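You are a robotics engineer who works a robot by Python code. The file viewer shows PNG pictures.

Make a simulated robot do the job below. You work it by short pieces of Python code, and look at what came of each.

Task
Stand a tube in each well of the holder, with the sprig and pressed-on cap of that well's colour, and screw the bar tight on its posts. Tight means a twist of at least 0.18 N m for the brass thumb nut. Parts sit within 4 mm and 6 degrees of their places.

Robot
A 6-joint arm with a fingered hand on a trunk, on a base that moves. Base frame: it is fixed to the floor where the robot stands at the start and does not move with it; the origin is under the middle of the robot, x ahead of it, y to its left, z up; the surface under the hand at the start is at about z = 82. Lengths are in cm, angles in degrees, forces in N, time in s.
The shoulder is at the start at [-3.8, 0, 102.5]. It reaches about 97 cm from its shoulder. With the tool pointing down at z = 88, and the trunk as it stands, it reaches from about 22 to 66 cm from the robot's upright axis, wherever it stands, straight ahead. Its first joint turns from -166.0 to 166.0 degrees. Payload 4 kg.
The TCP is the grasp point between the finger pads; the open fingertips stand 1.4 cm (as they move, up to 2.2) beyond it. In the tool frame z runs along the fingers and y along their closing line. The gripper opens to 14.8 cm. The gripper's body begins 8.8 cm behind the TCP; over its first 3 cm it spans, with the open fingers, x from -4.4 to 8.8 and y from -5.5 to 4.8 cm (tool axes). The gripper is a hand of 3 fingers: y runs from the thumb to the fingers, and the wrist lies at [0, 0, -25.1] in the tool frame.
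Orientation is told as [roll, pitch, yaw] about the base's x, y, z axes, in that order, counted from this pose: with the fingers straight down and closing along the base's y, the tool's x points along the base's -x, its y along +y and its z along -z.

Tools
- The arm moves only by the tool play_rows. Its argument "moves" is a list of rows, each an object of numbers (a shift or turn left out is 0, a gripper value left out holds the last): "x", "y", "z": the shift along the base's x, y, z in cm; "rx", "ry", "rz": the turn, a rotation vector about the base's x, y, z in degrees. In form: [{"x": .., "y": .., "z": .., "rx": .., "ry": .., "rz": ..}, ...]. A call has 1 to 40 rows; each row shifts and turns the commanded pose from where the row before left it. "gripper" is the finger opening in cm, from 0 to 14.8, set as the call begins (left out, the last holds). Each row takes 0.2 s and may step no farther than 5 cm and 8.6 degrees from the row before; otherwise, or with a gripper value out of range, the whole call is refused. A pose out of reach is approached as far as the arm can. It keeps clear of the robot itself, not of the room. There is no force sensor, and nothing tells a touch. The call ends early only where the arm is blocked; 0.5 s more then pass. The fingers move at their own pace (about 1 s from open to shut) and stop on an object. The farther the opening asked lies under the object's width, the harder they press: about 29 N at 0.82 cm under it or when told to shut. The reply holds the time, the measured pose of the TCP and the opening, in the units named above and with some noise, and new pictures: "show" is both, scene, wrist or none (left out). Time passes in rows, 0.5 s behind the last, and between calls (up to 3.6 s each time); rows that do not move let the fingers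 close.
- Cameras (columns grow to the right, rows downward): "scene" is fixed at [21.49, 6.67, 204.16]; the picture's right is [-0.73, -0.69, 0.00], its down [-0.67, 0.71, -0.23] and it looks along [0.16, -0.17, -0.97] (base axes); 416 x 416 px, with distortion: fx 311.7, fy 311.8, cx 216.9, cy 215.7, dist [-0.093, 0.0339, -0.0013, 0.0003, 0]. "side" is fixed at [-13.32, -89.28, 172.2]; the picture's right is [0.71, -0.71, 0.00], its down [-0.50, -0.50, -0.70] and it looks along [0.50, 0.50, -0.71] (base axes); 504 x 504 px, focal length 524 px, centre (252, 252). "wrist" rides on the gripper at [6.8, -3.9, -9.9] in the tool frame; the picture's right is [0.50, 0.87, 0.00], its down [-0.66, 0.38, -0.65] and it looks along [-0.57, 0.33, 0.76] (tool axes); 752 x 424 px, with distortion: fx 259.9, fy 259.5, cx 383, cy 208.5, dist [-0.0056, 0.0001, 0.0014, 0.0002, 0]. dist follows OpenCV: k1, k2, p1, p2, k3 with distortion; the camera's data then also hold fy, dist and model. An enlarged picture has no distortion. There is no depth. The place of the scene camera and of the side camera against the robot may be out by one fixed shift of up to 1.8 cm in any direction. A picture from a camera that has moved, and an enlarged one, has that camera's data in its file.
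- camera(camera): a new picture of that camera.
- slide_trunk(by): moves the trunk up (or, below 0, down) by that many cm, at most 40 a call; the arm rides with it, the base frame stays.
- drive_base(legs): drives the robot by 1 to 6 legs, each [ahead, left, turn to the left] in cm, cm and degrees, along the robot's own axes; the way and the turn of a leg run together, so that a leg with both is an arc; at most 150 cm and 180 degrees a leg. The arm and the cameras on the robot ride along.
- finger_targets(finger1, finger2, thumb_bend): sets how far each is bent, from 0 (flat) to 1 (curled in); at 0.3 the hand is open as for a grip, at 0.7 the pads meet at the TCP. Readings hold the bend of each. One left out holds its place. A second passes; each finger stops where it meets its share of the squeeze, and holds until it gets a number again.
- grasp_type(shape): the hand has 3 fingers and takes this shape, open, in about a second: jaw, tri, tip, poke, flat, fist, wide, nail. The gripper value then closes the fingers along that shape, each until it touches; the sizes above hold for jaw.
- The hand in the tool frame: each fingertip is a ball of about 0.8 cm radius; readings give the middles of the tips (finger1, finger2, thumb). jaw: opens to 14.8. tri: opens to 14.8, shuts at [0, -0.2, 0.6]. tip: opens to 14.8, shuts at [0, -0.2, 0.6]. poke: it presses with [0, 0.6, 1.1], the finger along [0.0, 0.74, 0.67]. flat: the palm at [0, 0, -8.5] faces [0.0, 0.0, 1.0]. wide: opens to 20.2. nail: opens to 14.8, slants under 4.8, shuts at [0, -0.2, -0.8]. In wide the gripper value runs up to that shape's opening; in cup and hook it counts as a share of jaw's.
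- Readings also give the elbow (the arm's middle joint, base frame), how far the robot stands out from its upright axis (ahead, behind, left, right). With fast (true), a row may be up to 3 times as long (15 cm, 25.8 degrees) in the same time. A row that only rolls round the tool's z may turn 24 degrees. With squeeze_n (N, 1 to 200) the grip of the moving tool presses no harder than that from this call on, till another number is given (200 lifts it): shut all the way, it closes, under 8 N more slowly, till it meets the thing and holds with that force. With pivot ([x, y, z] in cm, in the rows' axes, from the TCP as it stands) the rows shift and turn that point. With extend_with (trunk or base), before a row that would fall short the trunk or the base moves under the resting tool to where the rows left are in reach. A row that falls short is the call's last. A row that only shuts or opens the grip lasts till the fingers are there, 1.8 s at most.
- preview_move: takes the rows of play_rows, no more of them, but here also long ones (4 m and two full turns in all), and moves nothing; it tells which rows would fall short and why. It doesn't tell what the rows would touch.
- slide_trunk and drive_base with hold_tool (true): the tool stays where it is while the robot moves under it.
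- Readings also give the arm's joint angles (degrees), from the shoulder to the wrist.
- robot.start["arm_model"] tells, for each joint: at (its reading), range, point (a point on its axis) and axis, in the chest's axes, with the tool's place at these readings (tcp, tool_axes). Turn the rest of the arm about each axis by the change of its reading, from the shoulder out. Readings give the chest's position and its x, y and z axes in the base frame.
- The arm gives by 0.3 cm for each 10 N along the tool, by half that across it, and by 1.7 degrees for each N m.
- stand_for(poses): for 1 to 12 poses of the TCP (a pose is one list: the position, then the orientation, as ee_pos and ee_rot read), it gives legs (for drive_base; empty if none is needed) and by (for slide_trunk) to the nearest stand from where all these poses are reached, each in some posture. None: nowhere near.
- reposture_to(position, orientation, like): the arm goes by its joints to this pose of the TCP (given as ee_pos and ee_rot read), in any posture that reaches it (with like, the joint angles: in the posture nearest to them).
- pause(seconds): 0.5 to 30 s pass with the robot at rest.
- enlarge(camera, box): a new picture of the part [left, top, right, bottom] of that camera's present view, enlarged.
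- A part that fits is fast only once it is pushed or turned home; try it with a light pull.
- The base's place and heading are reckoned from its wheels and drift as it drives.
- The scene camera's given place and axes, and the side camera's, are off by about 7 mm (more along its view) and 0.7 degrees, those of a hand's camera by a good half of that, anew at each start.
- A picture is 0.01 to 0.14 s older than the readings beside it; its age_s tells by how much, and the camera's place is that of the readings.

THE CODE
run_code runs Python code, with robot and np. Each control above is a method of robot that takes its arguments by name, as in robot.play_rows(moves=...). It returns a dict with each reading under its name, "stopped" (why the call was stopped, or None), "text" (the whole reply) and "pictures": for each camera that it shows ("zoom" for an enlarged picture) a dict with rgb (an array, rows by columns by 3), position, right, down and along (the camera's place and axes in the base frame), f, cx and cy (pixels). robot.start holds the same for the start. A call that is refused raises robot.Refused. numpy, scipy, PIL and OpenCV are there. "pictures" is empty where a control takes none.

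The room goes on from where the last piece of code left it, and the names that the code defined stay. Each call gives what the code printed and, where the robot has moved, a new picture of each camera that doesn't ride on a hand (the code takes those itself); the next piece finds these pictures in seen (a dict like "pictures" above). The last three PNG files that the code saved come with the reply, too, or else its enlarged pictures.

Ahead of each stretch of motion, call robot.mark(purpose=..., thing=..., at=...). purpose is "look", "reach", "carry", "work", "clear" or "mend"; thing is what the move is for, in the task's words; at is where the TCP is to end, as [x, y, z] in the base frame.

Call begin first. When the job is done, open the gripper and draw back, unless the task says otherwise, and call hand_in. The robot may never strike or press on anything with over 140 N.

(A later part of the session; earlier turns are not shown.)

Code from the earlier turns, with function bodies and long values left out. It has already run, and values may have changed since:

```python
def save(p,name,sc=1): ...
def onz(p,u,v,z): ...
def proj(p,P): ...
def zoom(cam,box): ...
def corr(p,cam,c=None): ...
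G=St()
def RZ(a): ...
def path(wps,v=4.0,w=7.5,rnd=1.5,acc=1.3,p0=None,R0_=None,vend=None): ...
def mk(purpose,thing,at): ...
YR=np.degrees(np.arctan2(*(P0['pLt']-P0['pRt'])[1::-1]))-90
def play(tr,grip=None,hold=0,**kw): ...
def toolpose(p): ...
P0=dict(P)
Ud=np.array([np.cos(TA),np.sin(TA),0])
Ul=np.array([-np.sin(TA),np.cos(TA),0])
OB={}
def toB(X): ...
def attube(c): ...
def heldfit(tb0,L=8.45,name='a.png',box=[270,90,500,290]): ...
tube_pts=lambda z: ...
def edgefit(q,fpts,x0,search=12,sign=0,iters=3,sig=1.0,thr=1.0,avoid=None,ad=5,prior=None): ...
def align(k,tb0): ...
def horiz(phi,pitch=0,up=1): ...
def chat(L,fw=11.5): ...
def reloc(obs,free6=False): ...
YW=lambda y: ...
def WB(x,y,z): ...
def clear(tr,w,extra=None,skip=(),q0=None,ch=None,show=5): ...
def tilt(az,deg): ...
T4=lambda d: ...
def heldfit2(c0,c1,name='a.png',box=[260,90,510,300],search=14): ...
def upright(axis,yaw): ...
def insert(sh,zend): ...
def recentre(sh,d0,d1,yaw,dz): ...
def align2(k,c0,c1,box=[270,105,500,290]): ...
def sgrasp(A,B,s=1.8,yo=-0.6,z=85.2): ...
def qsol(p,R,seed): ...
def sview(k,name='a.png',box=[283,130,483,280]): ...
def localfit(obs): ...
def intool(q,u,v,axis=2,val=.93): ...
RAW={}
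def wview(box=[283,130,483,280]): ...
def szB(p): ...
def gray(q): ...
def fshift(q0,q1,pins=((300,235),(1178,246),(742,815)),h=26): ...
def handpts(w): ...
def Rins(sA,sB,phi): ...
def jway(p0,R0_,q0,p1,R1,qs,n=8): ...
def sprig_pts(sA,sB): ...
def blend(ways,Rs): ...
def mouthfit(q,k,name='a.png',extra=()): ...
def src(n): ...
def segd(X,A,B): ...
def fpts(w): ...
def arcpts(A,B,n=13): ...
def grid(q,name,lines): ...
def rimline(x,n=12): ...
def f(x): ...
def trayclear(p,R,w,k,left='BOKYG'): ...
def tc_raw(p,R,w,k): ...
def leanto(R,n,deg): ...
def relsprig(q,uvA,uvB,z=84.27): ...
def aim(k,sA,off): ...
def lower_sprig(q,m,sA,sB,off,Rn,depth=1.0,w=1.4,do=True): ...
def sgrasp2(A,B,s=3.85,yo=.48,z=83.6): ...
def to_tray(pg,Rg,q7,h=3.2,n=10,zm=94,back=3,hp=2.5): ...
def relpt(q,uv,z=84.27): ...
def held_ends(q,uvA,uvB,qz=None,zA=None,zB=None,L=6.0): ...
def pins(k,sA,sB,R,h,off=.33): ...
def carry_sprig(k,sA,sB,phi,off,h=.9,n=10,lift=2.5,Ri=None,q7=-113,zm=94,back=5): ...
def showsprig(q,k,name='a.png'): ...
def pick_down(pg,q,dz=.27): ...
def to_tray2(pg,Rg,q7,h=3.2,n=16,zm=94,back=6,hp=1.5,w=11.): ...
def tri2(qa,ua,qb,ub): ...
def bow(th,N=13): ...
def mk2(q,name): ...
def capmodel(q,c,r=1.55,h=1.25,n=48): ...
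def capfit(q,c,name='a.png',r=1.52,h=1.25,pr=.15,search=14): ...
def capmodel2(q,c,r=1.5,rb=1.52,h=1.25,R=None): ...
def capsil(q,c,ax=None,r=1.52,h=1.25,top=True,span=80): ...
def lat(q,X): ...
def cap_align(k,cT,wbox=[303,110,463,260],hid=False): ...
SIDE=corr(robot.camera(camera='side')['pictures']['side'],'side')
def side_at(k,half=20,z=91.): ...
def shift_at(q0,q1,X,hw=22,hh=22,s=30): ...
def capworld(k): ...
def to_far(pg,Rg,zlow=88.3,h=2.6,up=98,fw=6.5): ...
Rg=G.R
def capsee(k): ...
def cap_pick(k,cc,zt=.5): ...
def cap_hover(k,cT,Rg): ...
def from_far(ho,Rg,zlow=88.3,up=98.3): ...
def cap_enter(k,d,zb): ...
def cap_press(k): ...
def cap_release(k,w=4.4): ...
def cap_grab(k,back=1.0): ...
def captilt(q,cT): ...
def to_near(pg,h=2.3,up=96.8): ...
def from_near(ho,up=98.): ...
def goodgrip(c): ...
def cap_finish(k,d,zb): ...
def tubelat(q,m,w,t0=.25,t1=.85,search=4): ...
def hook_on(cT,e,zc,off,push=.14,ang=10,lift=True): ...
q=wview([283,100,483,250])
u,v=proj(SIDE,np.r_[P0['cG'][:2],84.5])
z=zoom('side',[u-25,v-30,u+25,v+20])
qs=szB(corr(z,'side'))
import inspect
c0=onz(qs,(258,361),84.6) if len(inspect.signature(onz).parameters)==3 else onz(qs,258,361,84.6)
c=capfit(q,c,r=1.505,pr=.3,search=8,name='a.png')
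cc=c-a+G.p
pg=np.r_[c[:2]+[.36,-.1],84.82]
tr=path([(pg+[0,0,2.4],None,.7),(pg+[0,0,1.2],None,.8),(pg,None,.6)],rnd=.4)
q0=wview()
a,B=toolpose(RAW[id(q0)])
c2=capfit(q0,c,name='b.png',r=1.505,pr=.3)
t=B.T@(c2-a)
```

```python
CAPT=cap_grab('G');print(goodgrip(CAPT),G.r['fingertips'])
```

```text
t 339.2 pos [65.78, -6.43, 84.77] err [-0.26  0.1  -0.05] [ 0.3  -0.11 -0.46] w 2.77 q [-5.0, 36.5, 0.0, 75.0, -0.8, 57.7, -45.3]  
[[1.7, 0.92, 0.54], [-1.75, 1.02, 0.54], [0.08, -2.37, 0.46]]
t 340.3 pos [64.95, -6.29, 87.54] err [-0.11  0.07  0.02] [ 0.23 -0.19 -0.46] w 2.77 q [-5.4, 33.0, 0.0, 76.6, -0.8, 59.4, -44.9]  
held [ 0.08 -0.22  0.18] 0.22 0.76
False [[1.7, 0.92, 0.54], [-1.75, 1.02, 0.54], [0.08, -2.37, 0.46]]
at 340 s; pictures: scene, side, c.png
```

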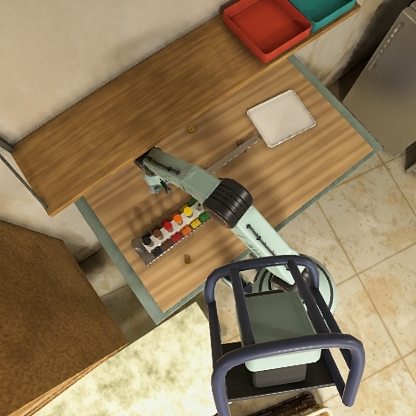

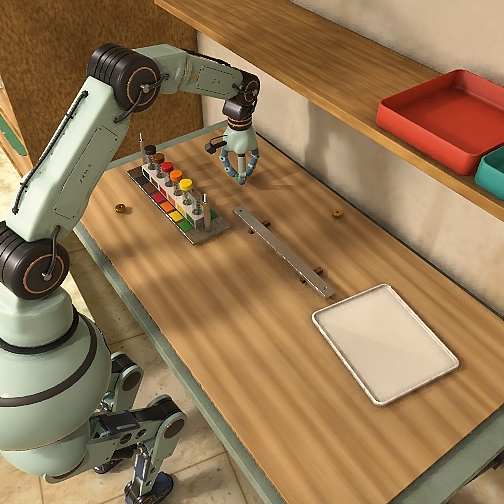

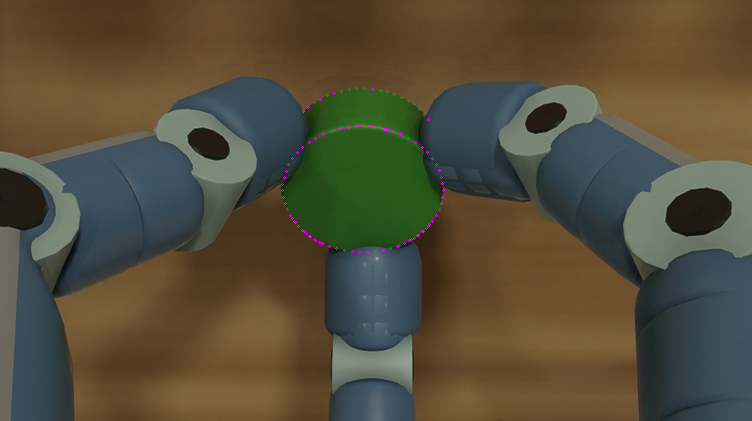

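```python
OB.pop('cG',None)
wb=toB(P0['wB'])
for p,R,r in G.log:
    if np.hypot(*(np.array(r['ee_pos'][:2])-wb[:2]))<1 and r['shape']=='jaw' and r['time_s']>230: print(r['time_s'],p.round(2),r['ee_pos'],r['gripper_width'],r['fingertips'])
ho=cap_hover('G',CAPT,Rg);print(ho)
tr=from_far(ho,Rg,zlow=88.,up=98.0)
clear(tr,2.8,show=8)
clear([(ho-[.42,-.08,1.5],Rg)],2.8,skip=('tG',));clear([(ho-[.42,-.08,1.5],Rg)],3.8,skip=('tG',))
```

```text
268.5 [50.17  8.56 96.13] [49.7, 8.73, 96.19] 2.46 [[1.36, 0.8, 0.3], [-1.43, 0.65, 0.39], [0.02, -1.66, 0.43]]
269.8 [50.29  8.54 94.83] [49.95, 8.62, 94.88] 2.46 [[1.36, 0.8, 0.3], [-1.43, 0.65, 0.39], [0.02, -1.66, 0.43]]
271.0 [50.29  8.54 93.53] [49.95, 8.64, 94.34] 2.56 [[1.36, 0.8, 0.3], [-1.43, 0.65, 0.39], [-0.02, -1.69, 0.4]]
271.9 [50.29  8.54 94.73] [49.92, 8.73, 94.92] 2.55 [[1.36, 0.8, 0.3], [-1.43, 0.65, 0.39], [-0.02, -1.69, 0.4]]
272.6 [50.29  8.54 94.23] [49.99, 8.48, 94.42] 2.55 [[1.36, 0.8, 0.3], [-1.43, 0.65, 0.39], [-0.02, -1.69, 0.4]]
273.9 [50.29  8.54 94.23] [49.97, 8.51, 94.37] 4.38 [[2.6, 1.53, 0.62], [-2.63, 1.5, 0.61], [-0.04, -3.14, 0.57]]
[47.28 -9.62 94.95]
12 rows; ikerr 0.00 far 60.4 qmin [ -5.   2.  79.  -1.  53. -48.] qmax [ -3.  32. 113.  -1.  59. -45.] dq 7.4 [('studR', (0.38, 11)), ('tY', (0.5, 11)), ('tG', (0.62, 11)), ('postR', (0.92, 11)), ('shelf', (2.32, 5)), ('table', (2.82, 0)), ('bar', (3.39, 2)), ('tO', (3.55, 11))]
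1 rows; ikerr 0.00 far 45.0 qmin [ -3.   4. 115.  -1.  50. -47.] qmax [ -3.   4. 115.  -1.  50. -47.] dq 0 [('tY', (-0.35, 0)), ('postR', (0.35, 0)), ('studR', (0.73, 0)), ('tO', (3.15, 0)), ('block', (4.6, 0))]
1 rows; ikerr 0.00 far 45.0 qmin [ -3.   4. 115.  -1.  50. -47.] qmax [ -3.   4. 115.  -1.  50. -47.] dq 0 [('tY', (-0.35, 0)), ('postR', (0.48, 0)), ('studR', (0.74, 0)), ('tO', (3.3, 0)), ('block', (4.6, 0))]
at 340 s; pictures: none, as the robot has not moved
```

```python
wb=toB(P0['wR'])
for p,R,r in G.log:
    if np.hypot(*(np.array(r['ee_pos'][:2])-wb[:2]))<1 and r['shape']=='jaw' and r['time_s']>230: print(r['time_s'],p.round(2),r['ee_pos'],r['ee_rot'],r['gripper_width'],r['fingertips'])
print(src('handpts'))
print(handpts(2.8).round(2))
```

```text
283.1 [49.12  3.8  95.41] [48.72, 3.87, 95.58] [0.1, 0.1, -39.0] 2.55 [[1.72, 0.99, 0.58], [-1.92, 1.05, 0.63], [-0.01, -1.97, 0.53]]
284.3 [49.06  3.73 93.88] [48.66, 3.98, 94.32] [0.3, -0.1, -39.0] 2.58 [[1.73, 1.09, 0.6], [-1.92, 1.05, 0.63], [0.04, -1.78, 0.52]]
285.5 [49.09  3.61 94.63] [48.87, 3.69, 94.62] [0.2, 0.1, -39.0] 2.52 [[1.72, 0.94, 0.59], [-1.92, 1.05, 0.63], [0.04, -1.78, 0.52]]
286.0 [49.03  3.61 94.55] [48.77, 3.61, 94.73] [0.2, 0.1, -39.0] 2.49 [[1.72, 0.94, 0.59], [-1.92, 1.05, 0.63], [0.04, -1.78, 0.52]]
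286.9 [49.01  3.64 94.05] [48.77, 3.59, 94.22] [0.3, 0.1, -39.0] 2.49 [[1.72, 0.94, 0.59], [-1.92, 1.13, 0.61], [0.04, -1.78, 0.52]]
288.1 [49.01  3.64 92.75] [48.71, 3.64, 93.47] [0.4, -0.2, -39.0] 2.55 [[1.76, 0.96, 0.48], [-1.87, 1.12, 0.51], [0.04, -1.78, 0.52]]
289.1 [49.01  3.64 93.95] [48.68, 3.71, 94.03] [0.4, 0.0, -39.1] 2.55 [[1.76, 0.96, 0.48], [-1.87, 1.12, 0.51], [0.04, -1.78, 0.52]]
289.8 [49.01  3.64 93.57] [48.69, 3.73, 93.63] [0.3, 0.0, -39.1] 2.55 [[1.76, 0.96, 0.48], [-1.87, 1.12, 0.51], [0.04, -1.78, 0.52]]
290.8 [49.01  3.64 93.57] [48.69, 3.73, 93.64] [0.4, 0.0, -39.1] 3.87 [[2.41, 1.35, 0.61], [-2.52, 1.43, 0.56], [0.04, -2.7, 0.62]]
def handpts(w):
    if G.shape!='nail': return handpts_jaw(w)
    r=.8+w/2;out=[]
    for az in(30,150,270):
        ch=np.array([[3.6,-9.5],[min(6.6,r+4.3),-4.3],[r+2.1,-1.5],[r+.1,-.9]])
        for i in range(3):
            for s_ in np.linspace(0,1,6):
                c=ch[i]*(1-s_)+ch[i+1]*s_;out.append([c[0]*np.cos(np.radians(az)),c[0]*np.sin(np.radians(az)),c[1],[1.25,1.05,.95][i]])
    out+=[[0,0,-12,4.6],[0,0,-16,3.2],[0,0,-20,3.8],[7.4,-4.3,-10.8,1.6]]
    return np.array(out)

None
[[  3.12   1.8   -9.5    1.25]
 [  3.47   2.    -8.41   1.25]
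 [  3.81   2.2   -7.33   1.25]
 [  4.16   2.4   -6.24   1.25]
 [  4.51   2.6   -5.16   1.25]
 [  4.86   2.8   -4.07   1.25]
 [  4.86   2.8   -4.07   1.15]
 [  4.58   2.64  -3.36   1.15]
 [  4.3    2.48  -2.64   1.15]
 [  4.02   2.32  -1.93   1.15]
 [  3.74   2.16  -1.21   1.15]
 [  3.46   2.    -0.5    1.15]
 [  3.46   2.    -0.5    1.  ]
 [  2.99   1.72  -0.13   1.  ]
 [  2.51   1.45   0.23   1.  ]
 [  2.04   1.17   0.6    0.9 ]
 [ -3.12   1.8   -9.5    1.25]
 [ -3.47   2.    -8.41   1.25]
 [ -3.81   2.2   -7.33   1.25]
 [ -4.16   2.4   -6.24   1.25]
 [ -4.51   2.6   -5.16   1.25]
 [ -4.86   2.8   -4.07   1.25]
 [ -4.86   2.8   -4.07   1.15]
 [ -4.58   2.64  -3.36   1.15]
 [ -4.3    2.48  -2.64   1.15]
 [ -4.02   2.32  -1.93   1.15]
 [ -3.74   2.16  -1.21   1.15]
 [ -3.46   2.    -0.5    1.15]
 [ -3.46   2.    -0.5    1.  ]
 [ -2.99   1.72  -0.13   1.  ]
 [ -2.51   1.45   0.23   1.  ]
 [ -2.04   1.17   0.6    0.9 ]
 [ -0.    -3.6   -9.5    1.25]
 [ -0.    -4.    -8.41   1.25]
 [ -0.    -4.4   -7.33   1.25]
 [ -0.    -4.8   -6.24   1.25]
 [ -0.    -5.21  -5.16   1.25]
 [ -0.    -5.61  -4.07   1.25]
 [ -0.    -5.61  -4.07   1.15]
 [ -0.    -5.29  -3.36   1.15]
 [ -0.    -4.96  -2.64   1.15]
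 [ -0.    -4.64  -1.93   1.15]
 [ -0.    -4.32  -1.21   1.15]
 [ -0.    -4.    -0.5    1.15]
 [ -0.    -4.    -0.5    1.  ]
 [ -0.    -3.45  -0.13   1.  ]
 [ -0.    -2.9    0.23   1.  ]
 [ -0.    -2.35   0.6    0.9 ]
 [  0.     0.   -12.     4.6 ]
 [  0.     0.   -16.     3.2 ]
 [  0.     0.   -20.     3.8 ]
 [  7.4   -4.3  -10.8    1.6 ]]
at 340 s; pictures: none, as the robot has not moved
```

```python
Rg2=RZ(4)@Rg
ho=cap_hover('G',CAPT,Rg2)
tr=from_far(ho,Rg2,zlow=88.,up=98.0)
Q,best,e=clear(tr,2.8,show=6)
clear([(ho-[.42,-.08,1.5],Rg2)],2.8,skip=('tG',))
clear([(p-[.42,-.08,0],R) for p,R in tr],2.8,show=6)
mk('carry','green cap',ho-[0,0,1])
if best['shelf'][0]>1.5:
    play(tr)
    d,q,qs=cap_align('G',CAPT)
```

```text
12 rows; ikerr 0.00 far 60.4 qmin [ -5.   2.  79.  -1.  53. -52.] qmax [ -3.  32. 113.  -1.  59. -45.] dq 7.4 [('studR', (0.12, 11)), ('tY', (0.58, 11)), ('tG', (0.64, 11)), ('postR', (0.81, 11)), ('shelf', (2.33, 5)), ('table', (2.82, 0))]
1 rows; ikerr 0.00 far 45.0 qmin [ -3.   4. 115.  -1.  50. -51.] qmax [ -3.   4. 115.  -1.  50. -51.] dq 0 [('tY', (-0.13, 0)), ('postR', (0.1, 0)), ('studR', (0.46, 0)), ('tO', (3.38, 0)), ('block', (4.6, 0))]
12 rows; ikerr 0.00 far 60.0 qmin [ -5.   1.  80.  -1.  52. -52.] qmax [ -3.  31. 114.  -1.  59. -45.] dq 7.2 [('studR', (0.47, 11)), ('tY', (0.68, 11)), ('tG', (0.7, 11)), ('postR', (0.96, 11)), ('shelf', (2.52, 0)), ('table', (2.82, 0))]
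t 343.1 pos [47.05, -9.57, 95.12] err [-0.22  0.03  0.17] [-0.03 -0.22 -0.76] w 2.96 q [-3.5, 2.8, 0.0, 113.6, -0.8, 52.7, -50.4]  
cap in tool [ 0.05 -0.28  0.17] fit 0.25 0.74 | tube w [-0.07  0.  ] 0.77 | tube s [-0.08  0.01] 0.95 | cap s [-0.03  0.02 -0.16] 0.5
lateral wrist -0.034 side 0.083 move [-0.12 -0.02] cap bottom z 93.67 / 93.51 pic-cmd [-0.25  0.05  0.13]
at 343 s; pictures: scene, side, a.png, b.png
```

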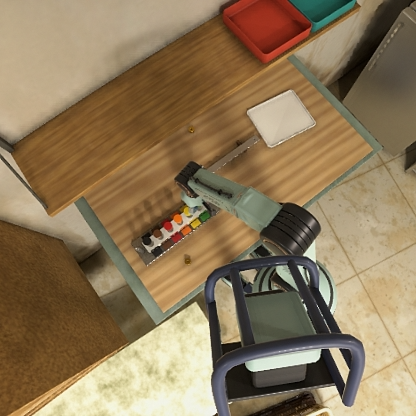

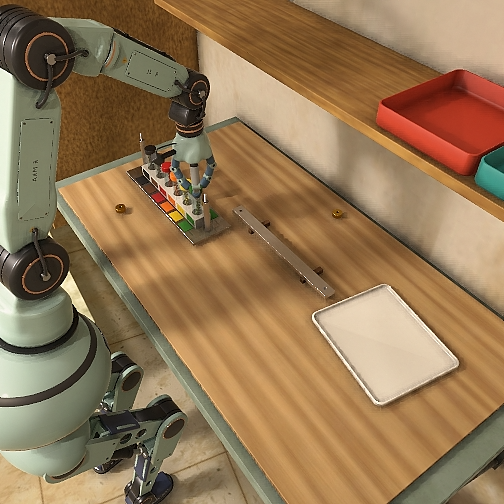

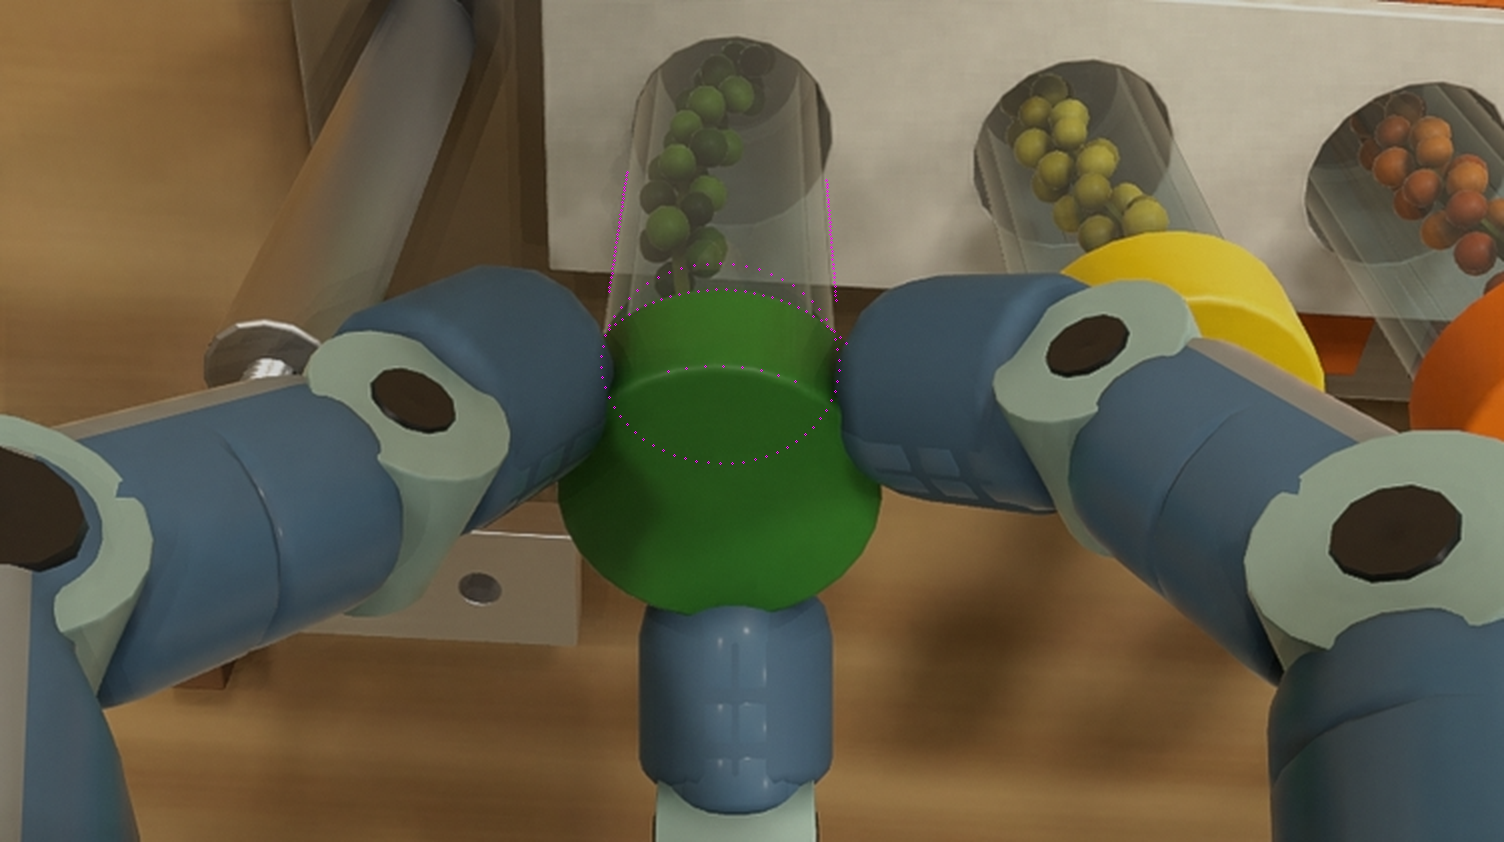

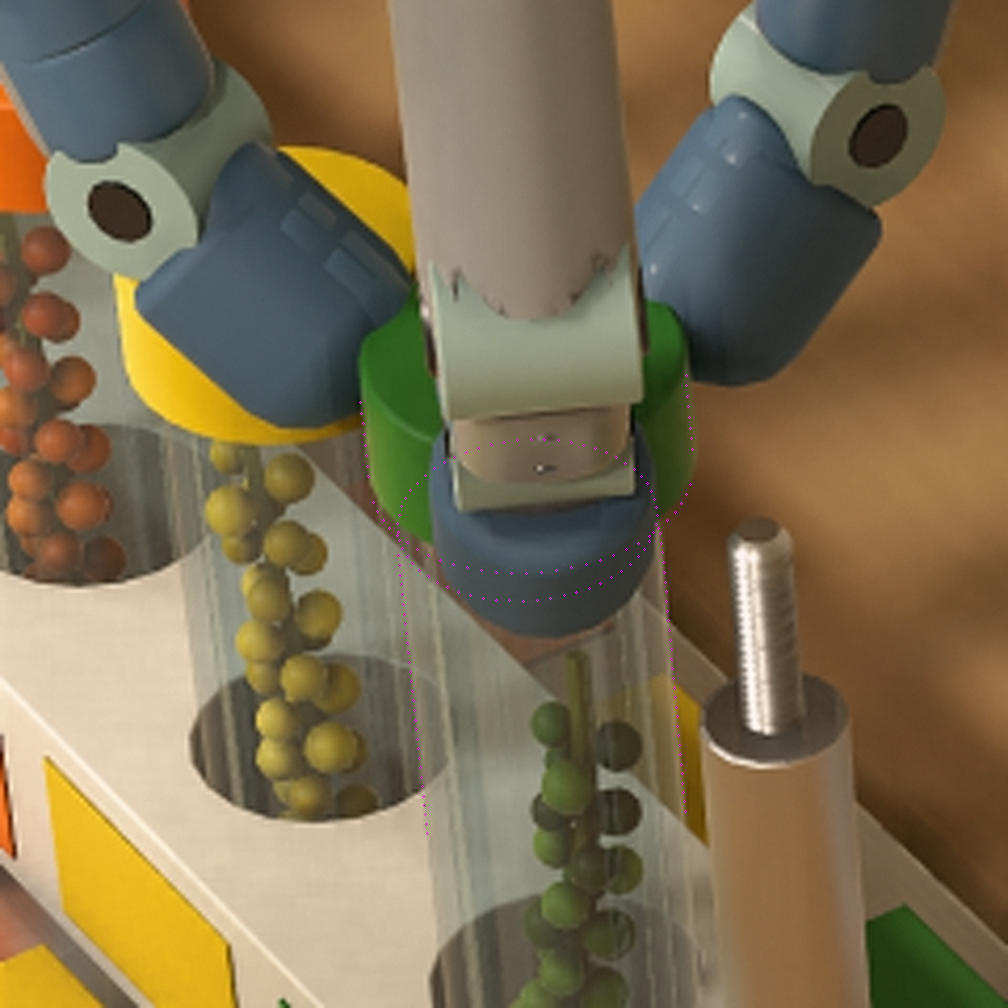

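```python
CAPT=np.array([.06,-.26,.2])
for nm,e in(('+Ud',Ud),('-Ud',-Ud)):
    tr=hook_on(CAPT,e,94.43,d,lift=False)
    print(nm,[ (p-G.p).round(2) for p,R in tr][2:4])
    clear([(p-[.3,-.05,0],R) for p,R in tr],2.6,skip=('tG',))
```

```text
+Ud [array([-0.57,  0.06, -0.27]), array([-0.57,  0.06, -0.5 ])]
10 rows; ikerr 0.00 far 45.4 qmin [ -5.  -3. 115.  -6.  39. -51.] qmax [ -3.   4. 123.  -1.  51. -46.] dq 4.4 [('tY', (0.08, 9)), ('studR', (0.27, 8)), ('postR', (0.29, 9)), ('tO', (3.58, 8)), ('block', (5.08, 9))]
-Ud [array([ 0.32, -0.1 , -0.32]), array([ 0.32, -0.1 , -0.55])]
10 rows; ikerr 0.00 far 49.7 qmin [ -3.   3. 105.  -1.  51. -54.] qmax [ -2.  10. 115.   2.  64. -51.] dq 4.2 [('studR', (-0.15, 3)), ('tY', (0.09, 9)), ('postR', (0.29, 9)), ('tO', (3.59, 9)), ('block', (5.08, 9))]
at 343 s; pictures: none, as the robot has not moved
```

```python
tr=hook_on(CAPT,Ud,94.43,d,lift=False)
mk('carry','green cap',tr[-1][0])
play(tr)
d,q,qs=cap_align('G',CAPT)
```

```text
t 345.5 pos [46.95, -9.58, 94.02] err [-0.2   0.04  0.09] [ 0.22 -0.03 -0.36] w 2.94 q [-3.3, 3.5, 0.0, 114.7, -0.5, 51.0, -51.2]  
cap in tool [ 0.07 -0.27  0.18] fit 0.24 0.79 | tube w [-0.05  0.  ] 0.58 | tube s [-0.06  0.  ] 0.75 | cap s [-0.01  0.01  0.07] 0.52
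lateral wrist -0.005 side 0.000 move [-0. -0.] cap bottom z 92.47 / 92.54 pic-cmd [-0.26  0.06 -0.03]
at 345 s; pictures: scene, side, a.png, b.png
```

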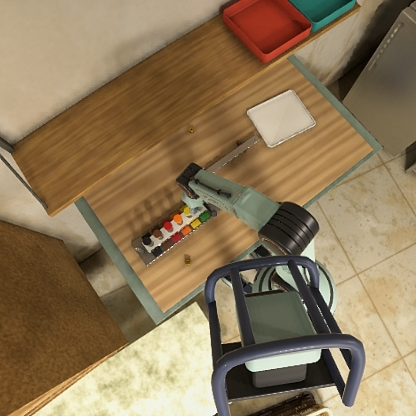

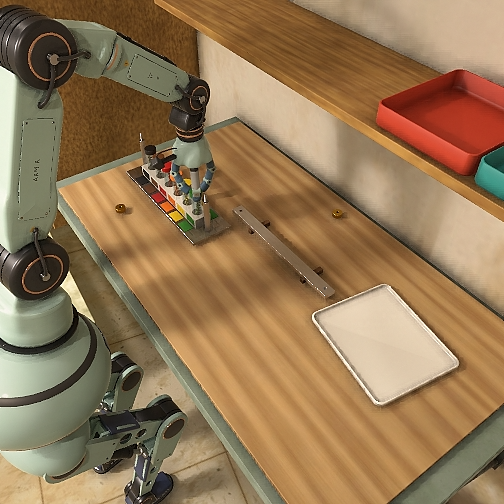

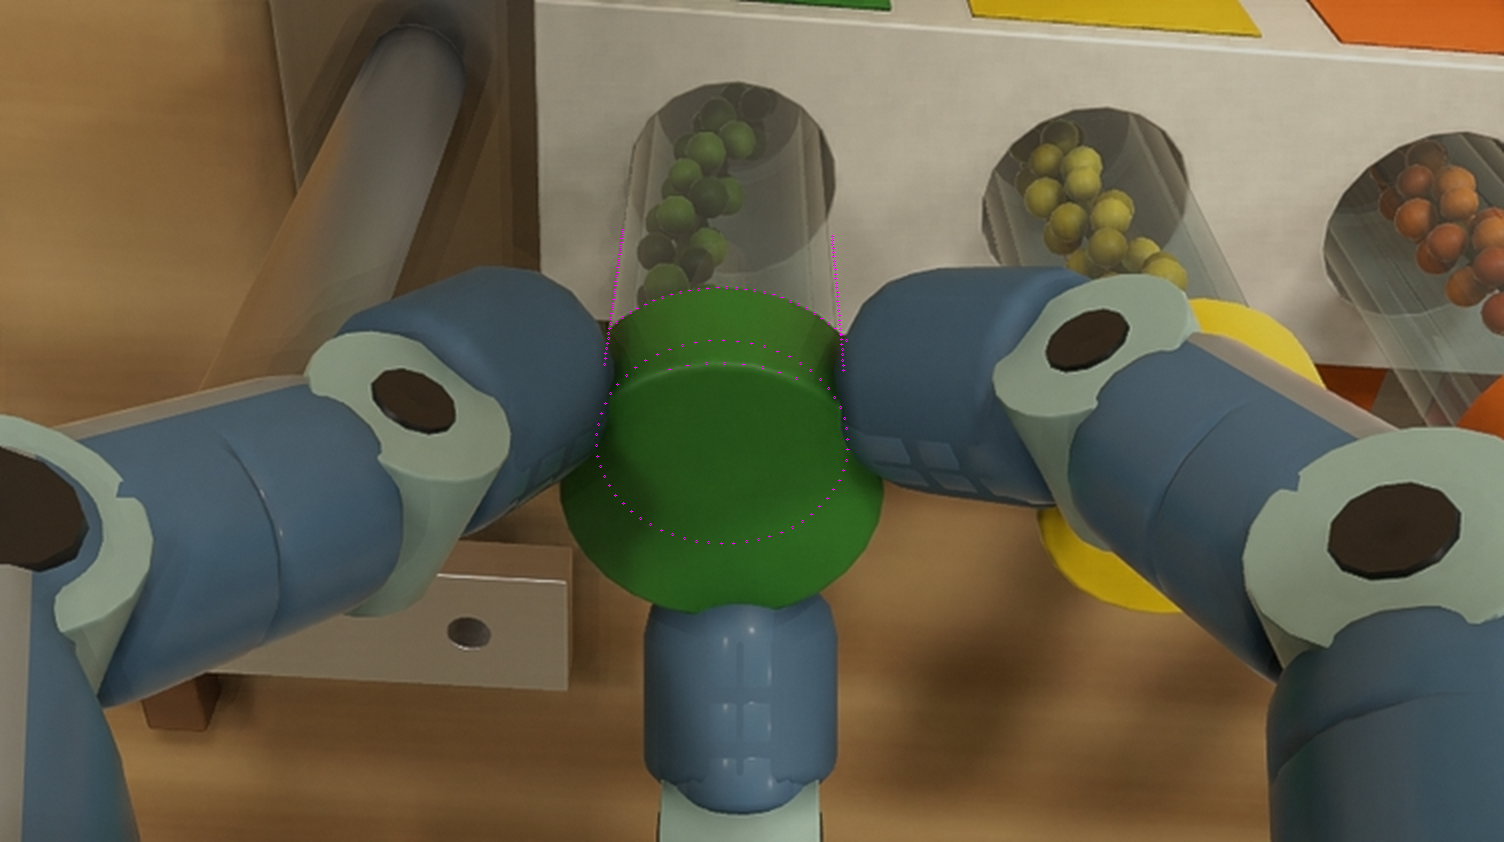

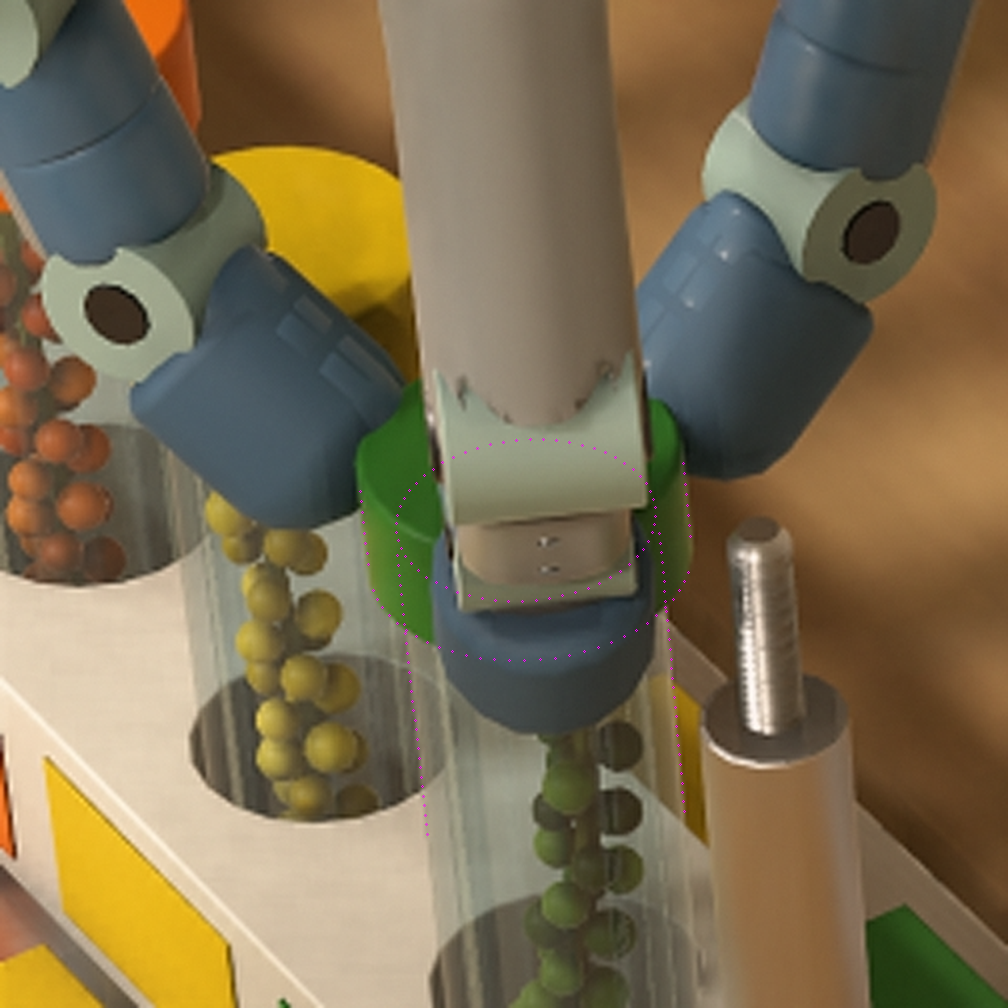

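```python
mk('work','green cap',G.p-[0,0,1.3])
a_,b_=cap_press('G')
```

```text
t 346.8 pos [46.99, -9.68, 93.3] err [-0.16 -0.06  0.67] [ 0.21 -0.39 -0.36] w 3.07 q [-3.3, 4.3, 0.0, 115.1, -0.6, 49.5, -51.1]  
press give 0.58 tcp z 93.3
t 347.6 pos [46.94, -9.65, 93.86] err [-0.21 -0.03  0.03] [ 0.27 -0.31 -0.36] w 3.06 q [-3.2, 3.6, 0.0, 114.7, -0.5, 50.8, -51.4]  
sprig rose (np.float64(0.4), 0.98) cap rose (np.float64(0.57), 0.83)
at 348 s; pictures: scene, side, c.png
```

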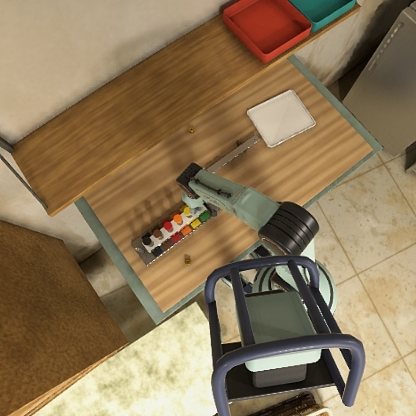

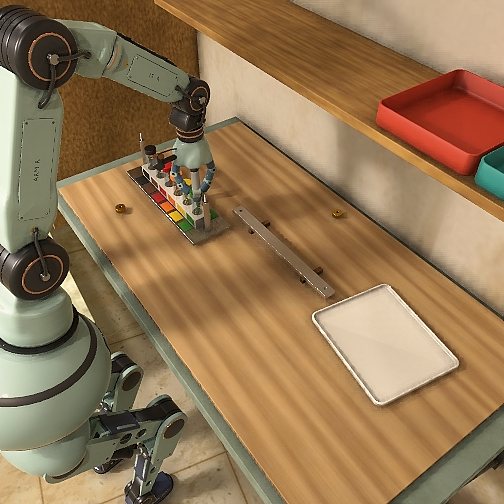

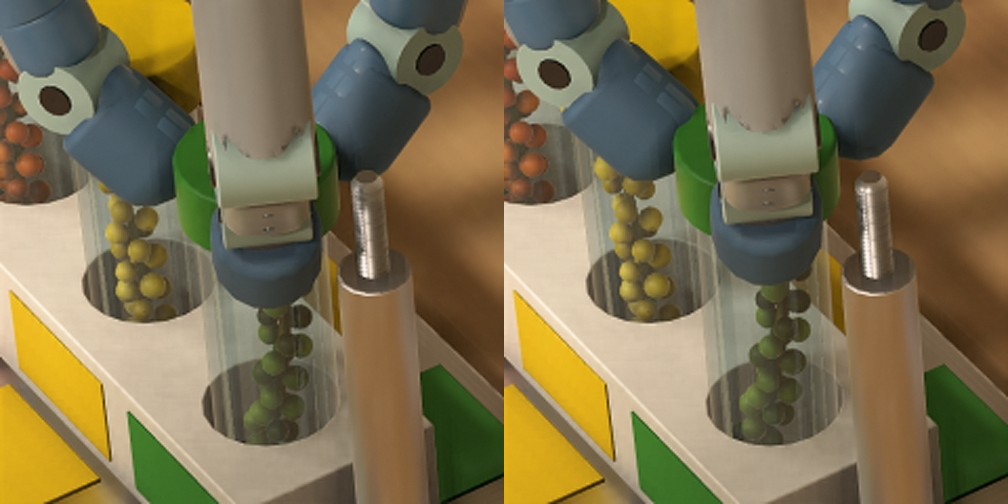

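```python
cap_release('G',3.9)
ims=[]
for k,X,h in(('h1',P0['h1'],20),('h2',P0['h2'],20),('nA',P0['nA'],14),('nB',P0['nB'],14)):
    u,v=proj(SIDE,X);z=zoom('side',[u-h,v-h,u+h,v+h]);ims.append(z['rgb'])
save(np.vstack([np.hstack(ims[:2]),np.hstack(ims[2:])]),'a.png',1)
z=zoom('side',[220,190,350,320]);save(z['rgb'],'b.png',2)
print({k:np.round(v,2) for k,v in P0.items()})
```

```text
t 348.4 pos [46.97, -9.61, 93.4] err [-0.18  0.01  0.07] [ 0.27 -0.31 -0.36] w 3.03 q [-3.2, 4.0, 0.0, 115.0, -0.5, 50.1, -51.4]  
t 349.9 pos [46.96, -9.61, 93.4] err [-0.19  0.01  0.07] [ 0.27 -0.31 -0.36] w 4.01 q [-3.2, 4.0, 0.0, 115.0, -0.5, 50.1, -51.4]  
{'wK': array([50.95, 12.21, 87.34]), 'wB': array([50.2 ,  7.7 , 87.34]), 'wR': array([49.45,  3.17, 87.34]), 'wO': array([48.73, -1.34, 87.33]), 'pLt': array([51.64, 16.58, 95.66]), 'cY': array([41.19, 16.66, 84.58]), 'cO': array([40.77, 22.87, 84.58]), 'nA': array([36.4 ,  7.43, 84.81]), 'b1': array([46.67, 19.31, 84.56]), 'b2': array([57.29, 17.51, 84.58]), 'k2': array([53.49, 14.27, 87.34]), 'k1': array([49.24, 15.  , 87.33]), 'pLs': array([51.65, 16.59, 93.56]), 'wY': array([47.99, -5.85, 87.34]), 'wG': array([ 47.21, -10.37,  87.34]), 'pRt': array([ 46.54, -14.77,  95.66]), 'pRs': array([ 46.54, -14.77,  93.54]), 'h1': array([ 56.49, -16.07,  85.49]), 'e1': array([ 55.48, -14.09,  85.48]), 'e2': array([ 58.1 , -14.55,  85.48]), 'k3': array([ 44.75, -12.41,  87.33]), 'cG': array([68.08, -5.66, 84.58]), 't1t': array([ 47.44, -20.45,  91.78]), 't1b': array([ 47.43, -20.45,  83.56]), 'cR': array([75.3 , -3.93, 84.58]), 'cB': array([73.19,  4.32, 84.58]), 't2t': array([61.04, -4.75, 91.78]), 't2b': array([61.04, -4.75, 83.56]), 'nB': array([ 73.74, -33.2 ,  84.81]), 't3t': array([ 66.65, -26.72,  91.78]), 't3b': array([ 66.66, -26.72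,  83.57]), 't4b': array([ 72.2 , -49.47,  83.57]), 't4t': array([ 72.19, -49.47,  91.78]), 'h2': array([ 51.14, -47.47,  85.49]), 't5t': array([ 27.31, -56.89,  91.78]), 't5b': array([ 27.31, -56.89,  83.57]), 't6t': array([ 31.2 , -66.92,  91.78]), 't6b': array([ 31.2 , -66.92,  83.57]), 'cK': array([ 44.05, -83.35,  84.58]), 'qG0': array([ 42.2 , -11.29,  84.58]), 'qG1': array([42.77, -7.81, 84.57]), 'qG2': array([45.09, -8.22, 84.65]), 'qG3': array([ 44.49, -11.7 ,  84.61]), 'qY0': array([42.95, -6.76, 84.56]), 'qY1': array([43.51, -3.31, 84.68]), 'qY2': array([45.88, -3.49, 84.47]), 'qY3': array([45.25, -7.12, 84.56]), 'b3': array([ 40.93, -15.74,  84.43]), 'qK0': array([45.89, 11.31, 84.57]), 'qK1': array([46.42, 14.7 , 84.68]), 'qK2': array([48.82, 14.37, 84.68]), 'qK3': array([48.28, 10.95, 84.56]), 'qB0': array([45.15,  6.76, 84.61]), 'qB1': array([45.74, 10.25, 84.59]), 'qB2': array([48.07,  9.97, 84.58]), 'qB3': array([47.45,  6.37, 84.59]), 'qR0': array([44.41,  2.31, 84.57]), 'qR1': array([44.96,  5.72, 84.64]), 'qR2': array([47.35,  5.35, 84.66]), 'qR3': array([46.8 ,  1.94, 84.53]), 'sB': array([ 52.75, -54.39,  84.26]), 'stB': array([ 46.65, -54.64,  84.24]), 'sR': array([ 52.13, -58.26,  84.33]), 'stR': array([ 46.98, -61.49,  84.35]), 'sO': array([ 53.38, -61.78,  84.26]), 'stO': array([ 58.68, -58.78,  84.24]), 'sK': array([ 53.68, -64.01,  84.28]), 'stK': array([ 55.38, -69.82,  84.27]), 'sY': array([ 48.19, -64.04,  84.3 ]), 'stY': array([ 49.58, -69.94,  84.3 ]), 'sG': array([ 44.31, -65.34,  84.29]), 'stG': array([ 41.53, -70.75,  84.34])}
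at 350 s; pictures: scene, side, a.png, b.png
```

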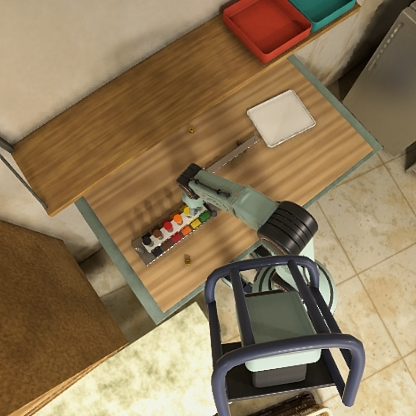

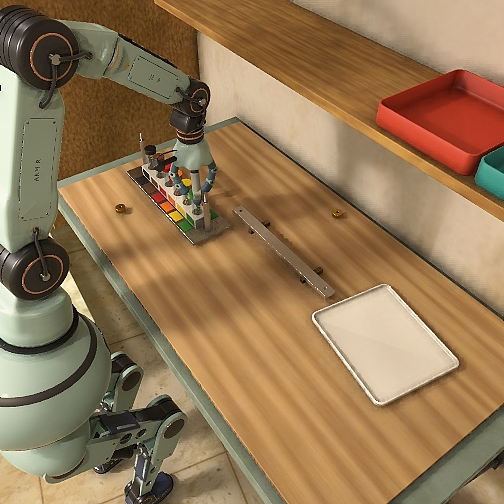

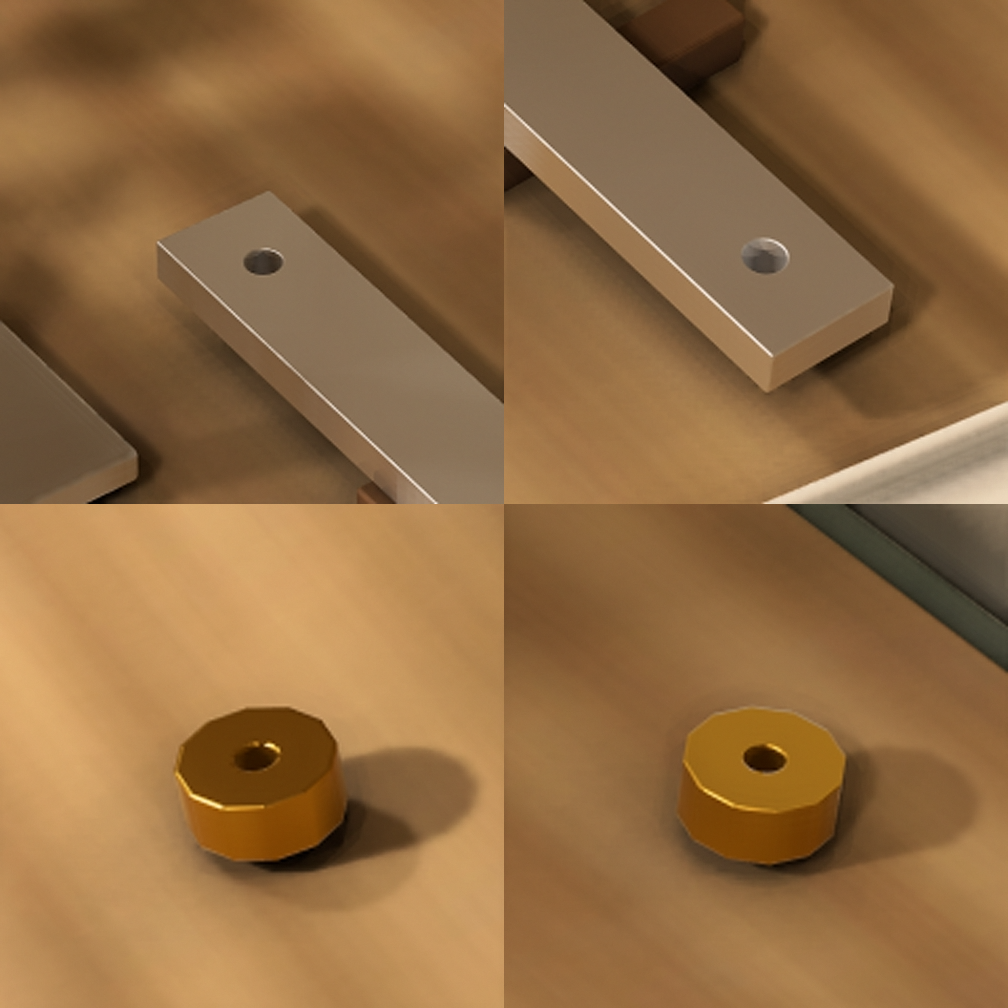

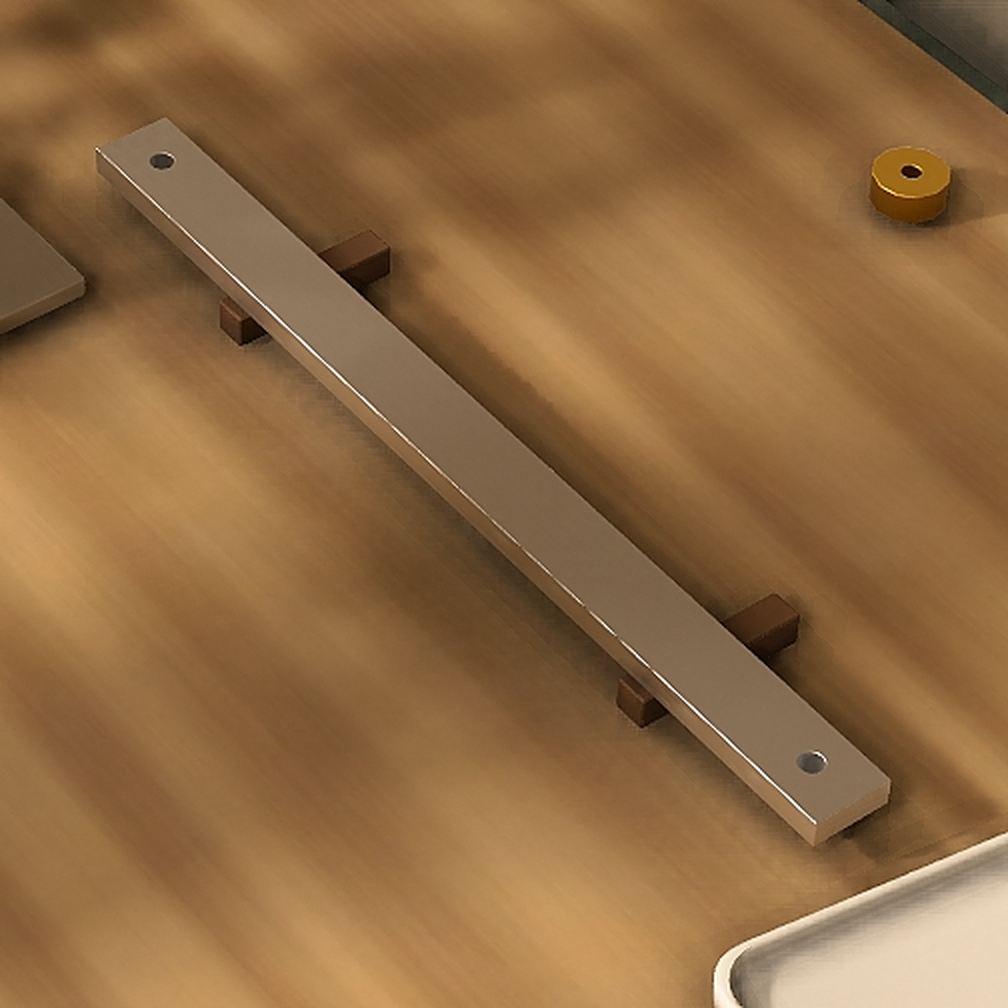

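```python
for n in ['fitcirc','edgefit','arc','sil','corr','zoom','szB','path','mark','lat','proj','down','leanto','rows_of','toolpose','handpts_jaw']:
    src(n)
print(Ud,Ul,YR,YW(YR))
```

```text
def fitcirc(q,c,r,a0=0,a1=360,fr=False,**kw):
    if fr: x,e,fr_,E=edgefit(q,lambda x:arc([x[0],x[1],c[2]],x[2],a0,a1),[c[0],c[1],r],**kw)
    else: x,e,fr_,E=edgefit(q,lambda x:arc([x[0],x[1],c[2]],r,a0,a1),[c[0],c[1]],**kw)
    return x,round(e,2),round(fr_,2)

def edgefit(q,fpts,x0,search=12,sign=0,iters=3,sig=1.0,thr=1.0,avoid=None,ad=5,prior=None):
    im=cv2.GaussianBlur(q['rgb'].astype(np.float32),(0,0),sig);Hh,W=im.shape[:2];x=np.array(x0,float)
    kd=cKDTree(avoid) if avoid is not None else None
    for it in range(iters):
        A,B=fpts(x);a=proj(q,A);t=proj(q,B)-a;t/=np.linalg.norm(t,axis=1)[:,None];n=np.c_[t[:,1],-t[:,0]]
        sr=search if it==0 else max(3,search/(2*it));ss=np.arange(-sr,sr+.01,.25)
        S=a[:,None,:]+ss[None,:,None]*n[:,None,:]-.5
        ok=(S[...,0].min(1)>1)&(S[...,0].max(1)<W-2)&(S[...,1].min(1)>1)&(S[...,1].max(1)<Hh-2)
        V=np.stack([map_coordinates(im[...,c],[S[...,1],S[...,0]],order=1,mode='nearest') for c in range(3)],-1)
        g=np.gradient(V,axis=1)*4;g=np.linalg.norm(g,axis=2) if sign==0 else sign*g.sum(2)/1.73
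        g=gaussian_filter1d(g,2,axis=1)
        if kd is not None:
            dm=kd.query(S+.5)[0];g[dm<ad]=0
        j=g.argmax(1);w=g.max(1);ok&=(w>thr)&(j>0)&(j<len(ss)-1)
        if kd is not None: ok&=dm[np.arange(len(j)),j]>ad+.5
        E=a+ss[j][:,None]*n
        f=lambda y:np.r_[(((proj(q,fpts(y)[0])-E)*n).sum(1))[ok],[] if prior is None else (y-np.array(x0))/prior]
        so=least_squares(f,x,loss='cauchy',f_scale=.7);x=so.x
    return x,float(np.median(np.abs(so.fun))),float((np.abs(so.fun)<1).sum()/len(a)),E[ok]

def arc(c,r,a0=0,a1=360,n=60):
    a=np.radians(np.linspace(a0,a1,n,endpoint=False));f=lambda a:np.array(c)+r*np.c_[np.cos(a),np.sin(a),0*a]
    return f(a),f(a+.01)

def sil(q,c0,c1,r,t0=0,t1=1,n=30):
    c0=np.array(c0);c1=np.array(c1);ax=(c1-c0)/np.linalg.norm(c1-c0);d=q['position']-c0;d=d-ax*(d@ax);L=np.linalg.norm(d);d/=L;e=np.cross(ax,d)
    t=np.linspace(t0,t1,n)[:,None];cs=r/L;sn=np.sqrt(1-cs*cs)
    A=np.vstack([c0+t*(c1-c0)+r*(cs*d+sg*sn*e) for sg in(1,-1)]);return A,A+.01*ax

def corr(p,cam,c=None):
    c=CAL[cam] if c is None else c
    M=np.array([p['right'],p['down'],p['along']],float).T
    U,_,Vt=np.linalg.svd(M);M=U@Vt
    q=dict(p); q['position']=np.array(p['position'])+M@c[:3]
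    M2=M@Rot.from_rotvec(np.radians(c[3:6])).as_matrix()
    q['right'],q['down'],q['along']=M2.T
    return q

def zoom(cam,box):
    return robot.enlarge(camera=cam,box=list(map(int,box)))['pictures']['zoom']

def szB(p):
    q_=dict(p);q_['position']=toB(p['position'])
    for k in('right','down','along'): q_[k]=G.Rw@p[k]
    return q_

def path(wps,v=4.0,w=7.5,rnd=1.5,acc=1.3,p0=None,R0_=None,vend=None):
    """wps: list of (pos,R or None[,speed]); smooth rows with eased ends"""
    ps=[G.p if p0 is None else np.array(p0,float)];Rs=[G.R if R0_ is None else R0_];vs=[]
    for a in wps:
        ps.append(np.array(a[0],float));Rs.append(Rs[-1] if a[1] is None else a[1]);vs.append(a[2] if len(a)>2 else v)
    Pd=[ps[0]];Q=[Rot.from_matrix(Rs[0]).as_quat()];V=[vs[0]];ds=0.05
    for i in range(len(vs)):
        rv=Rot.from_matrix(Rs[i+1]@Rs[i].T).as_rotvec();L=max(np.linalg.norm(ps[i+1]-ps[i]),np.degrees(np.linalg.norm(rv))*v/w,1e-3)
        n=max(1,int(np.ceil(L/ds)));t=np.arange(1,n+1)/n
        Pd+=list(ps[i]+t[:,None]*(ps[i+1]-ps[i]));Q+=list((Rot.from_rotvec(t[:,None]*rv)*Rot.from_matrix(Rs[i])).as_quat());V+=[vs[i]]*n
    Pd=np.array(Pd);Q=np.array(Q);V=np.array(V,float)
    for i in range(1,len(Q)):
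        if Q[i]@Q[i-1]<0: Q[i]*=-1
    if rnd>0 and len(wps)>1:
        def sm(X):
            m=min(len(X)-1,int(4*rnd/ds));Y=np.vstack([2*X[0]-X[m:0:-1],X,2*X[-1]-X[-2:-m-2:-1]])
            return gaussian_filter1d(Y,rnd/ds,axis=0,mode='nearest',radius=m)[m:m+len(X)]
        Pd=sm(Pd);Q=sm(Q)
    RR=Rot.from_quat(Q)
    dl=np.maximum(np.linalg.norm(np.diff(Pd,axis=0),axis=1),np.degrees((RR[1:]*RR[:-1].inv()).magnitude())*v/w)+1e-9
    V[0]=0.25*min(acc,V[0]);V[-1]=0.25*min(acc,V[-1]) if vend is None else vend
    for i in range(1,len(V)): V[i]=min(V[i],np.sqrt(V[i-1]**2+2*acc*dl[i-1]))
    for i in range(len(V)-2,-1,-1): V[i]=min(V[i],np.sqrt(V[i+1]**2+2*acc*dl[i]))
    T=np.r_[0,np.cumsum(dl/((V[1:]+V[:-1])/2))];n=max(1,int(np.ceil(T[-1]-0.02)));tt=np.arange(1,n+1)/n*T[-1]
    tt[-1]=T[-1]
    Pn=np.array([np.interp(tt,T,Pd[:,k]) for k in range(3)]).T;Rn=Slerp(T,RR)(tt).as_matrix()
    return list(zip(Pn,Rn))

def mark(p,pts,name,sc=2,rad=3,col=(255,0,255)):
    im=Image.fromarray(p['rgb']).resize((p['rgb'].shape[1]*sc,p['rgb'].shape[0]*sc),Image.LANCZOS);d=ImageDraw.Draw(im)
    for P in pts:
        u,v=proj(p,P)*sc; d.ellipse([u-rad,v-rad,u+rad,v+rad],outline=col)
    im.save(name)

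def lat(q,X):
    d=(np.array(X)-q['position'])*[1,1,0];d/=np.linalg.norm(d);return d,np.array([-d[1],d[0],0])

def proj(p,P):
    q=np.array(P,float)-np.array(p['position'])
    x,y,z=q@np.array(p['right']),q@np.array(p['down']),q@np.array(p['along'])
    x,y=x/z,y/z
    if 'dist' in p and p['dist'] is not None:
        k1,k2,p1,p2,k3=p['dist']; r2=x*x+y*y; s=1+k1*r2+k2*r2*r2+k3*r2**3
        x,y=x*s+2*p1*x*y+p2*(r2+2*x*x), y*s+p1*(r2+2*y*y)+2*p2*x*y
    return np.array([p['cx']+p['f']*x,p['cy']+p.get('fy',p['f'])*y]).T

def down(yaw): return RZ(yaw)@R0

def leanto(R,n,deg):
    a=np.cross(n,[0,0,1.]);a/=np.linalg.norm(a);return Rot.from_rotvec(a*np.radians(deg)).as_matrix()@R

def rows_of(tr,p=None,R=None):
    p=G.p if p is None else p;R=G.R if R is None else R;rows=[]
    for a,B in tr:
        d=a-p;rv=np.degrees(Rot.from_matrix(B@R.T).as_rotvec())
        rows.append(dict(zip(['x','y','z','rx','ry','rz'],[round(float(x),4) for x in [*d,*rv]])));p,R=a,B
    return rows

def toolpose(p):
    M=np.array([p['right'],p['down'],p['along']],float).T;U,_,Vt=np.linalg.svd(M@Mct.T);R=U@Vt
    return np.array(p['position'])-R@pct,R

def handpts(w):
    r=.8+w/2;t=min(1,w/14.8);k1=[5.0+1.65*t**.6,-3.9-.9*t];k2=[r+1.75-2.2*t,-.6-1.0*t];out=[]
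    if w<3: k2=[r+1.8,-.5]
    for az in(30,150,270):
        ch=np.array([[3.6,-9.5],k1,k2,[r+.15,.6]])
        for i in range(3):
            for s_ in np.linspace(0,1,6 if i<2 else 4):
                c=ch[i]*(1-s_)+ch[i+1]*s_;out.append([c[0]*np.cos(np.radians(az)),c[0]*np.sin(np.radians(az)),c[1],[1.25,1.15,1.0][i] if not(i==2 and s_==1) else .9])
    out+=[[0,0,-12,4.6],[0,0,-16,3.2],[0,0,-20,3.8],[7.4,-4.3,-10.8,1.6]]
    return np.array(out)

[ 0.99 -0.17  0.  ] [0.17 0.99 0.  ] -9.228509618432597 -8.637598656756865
at 350 s; pictures: none, as the robot has not moved
```

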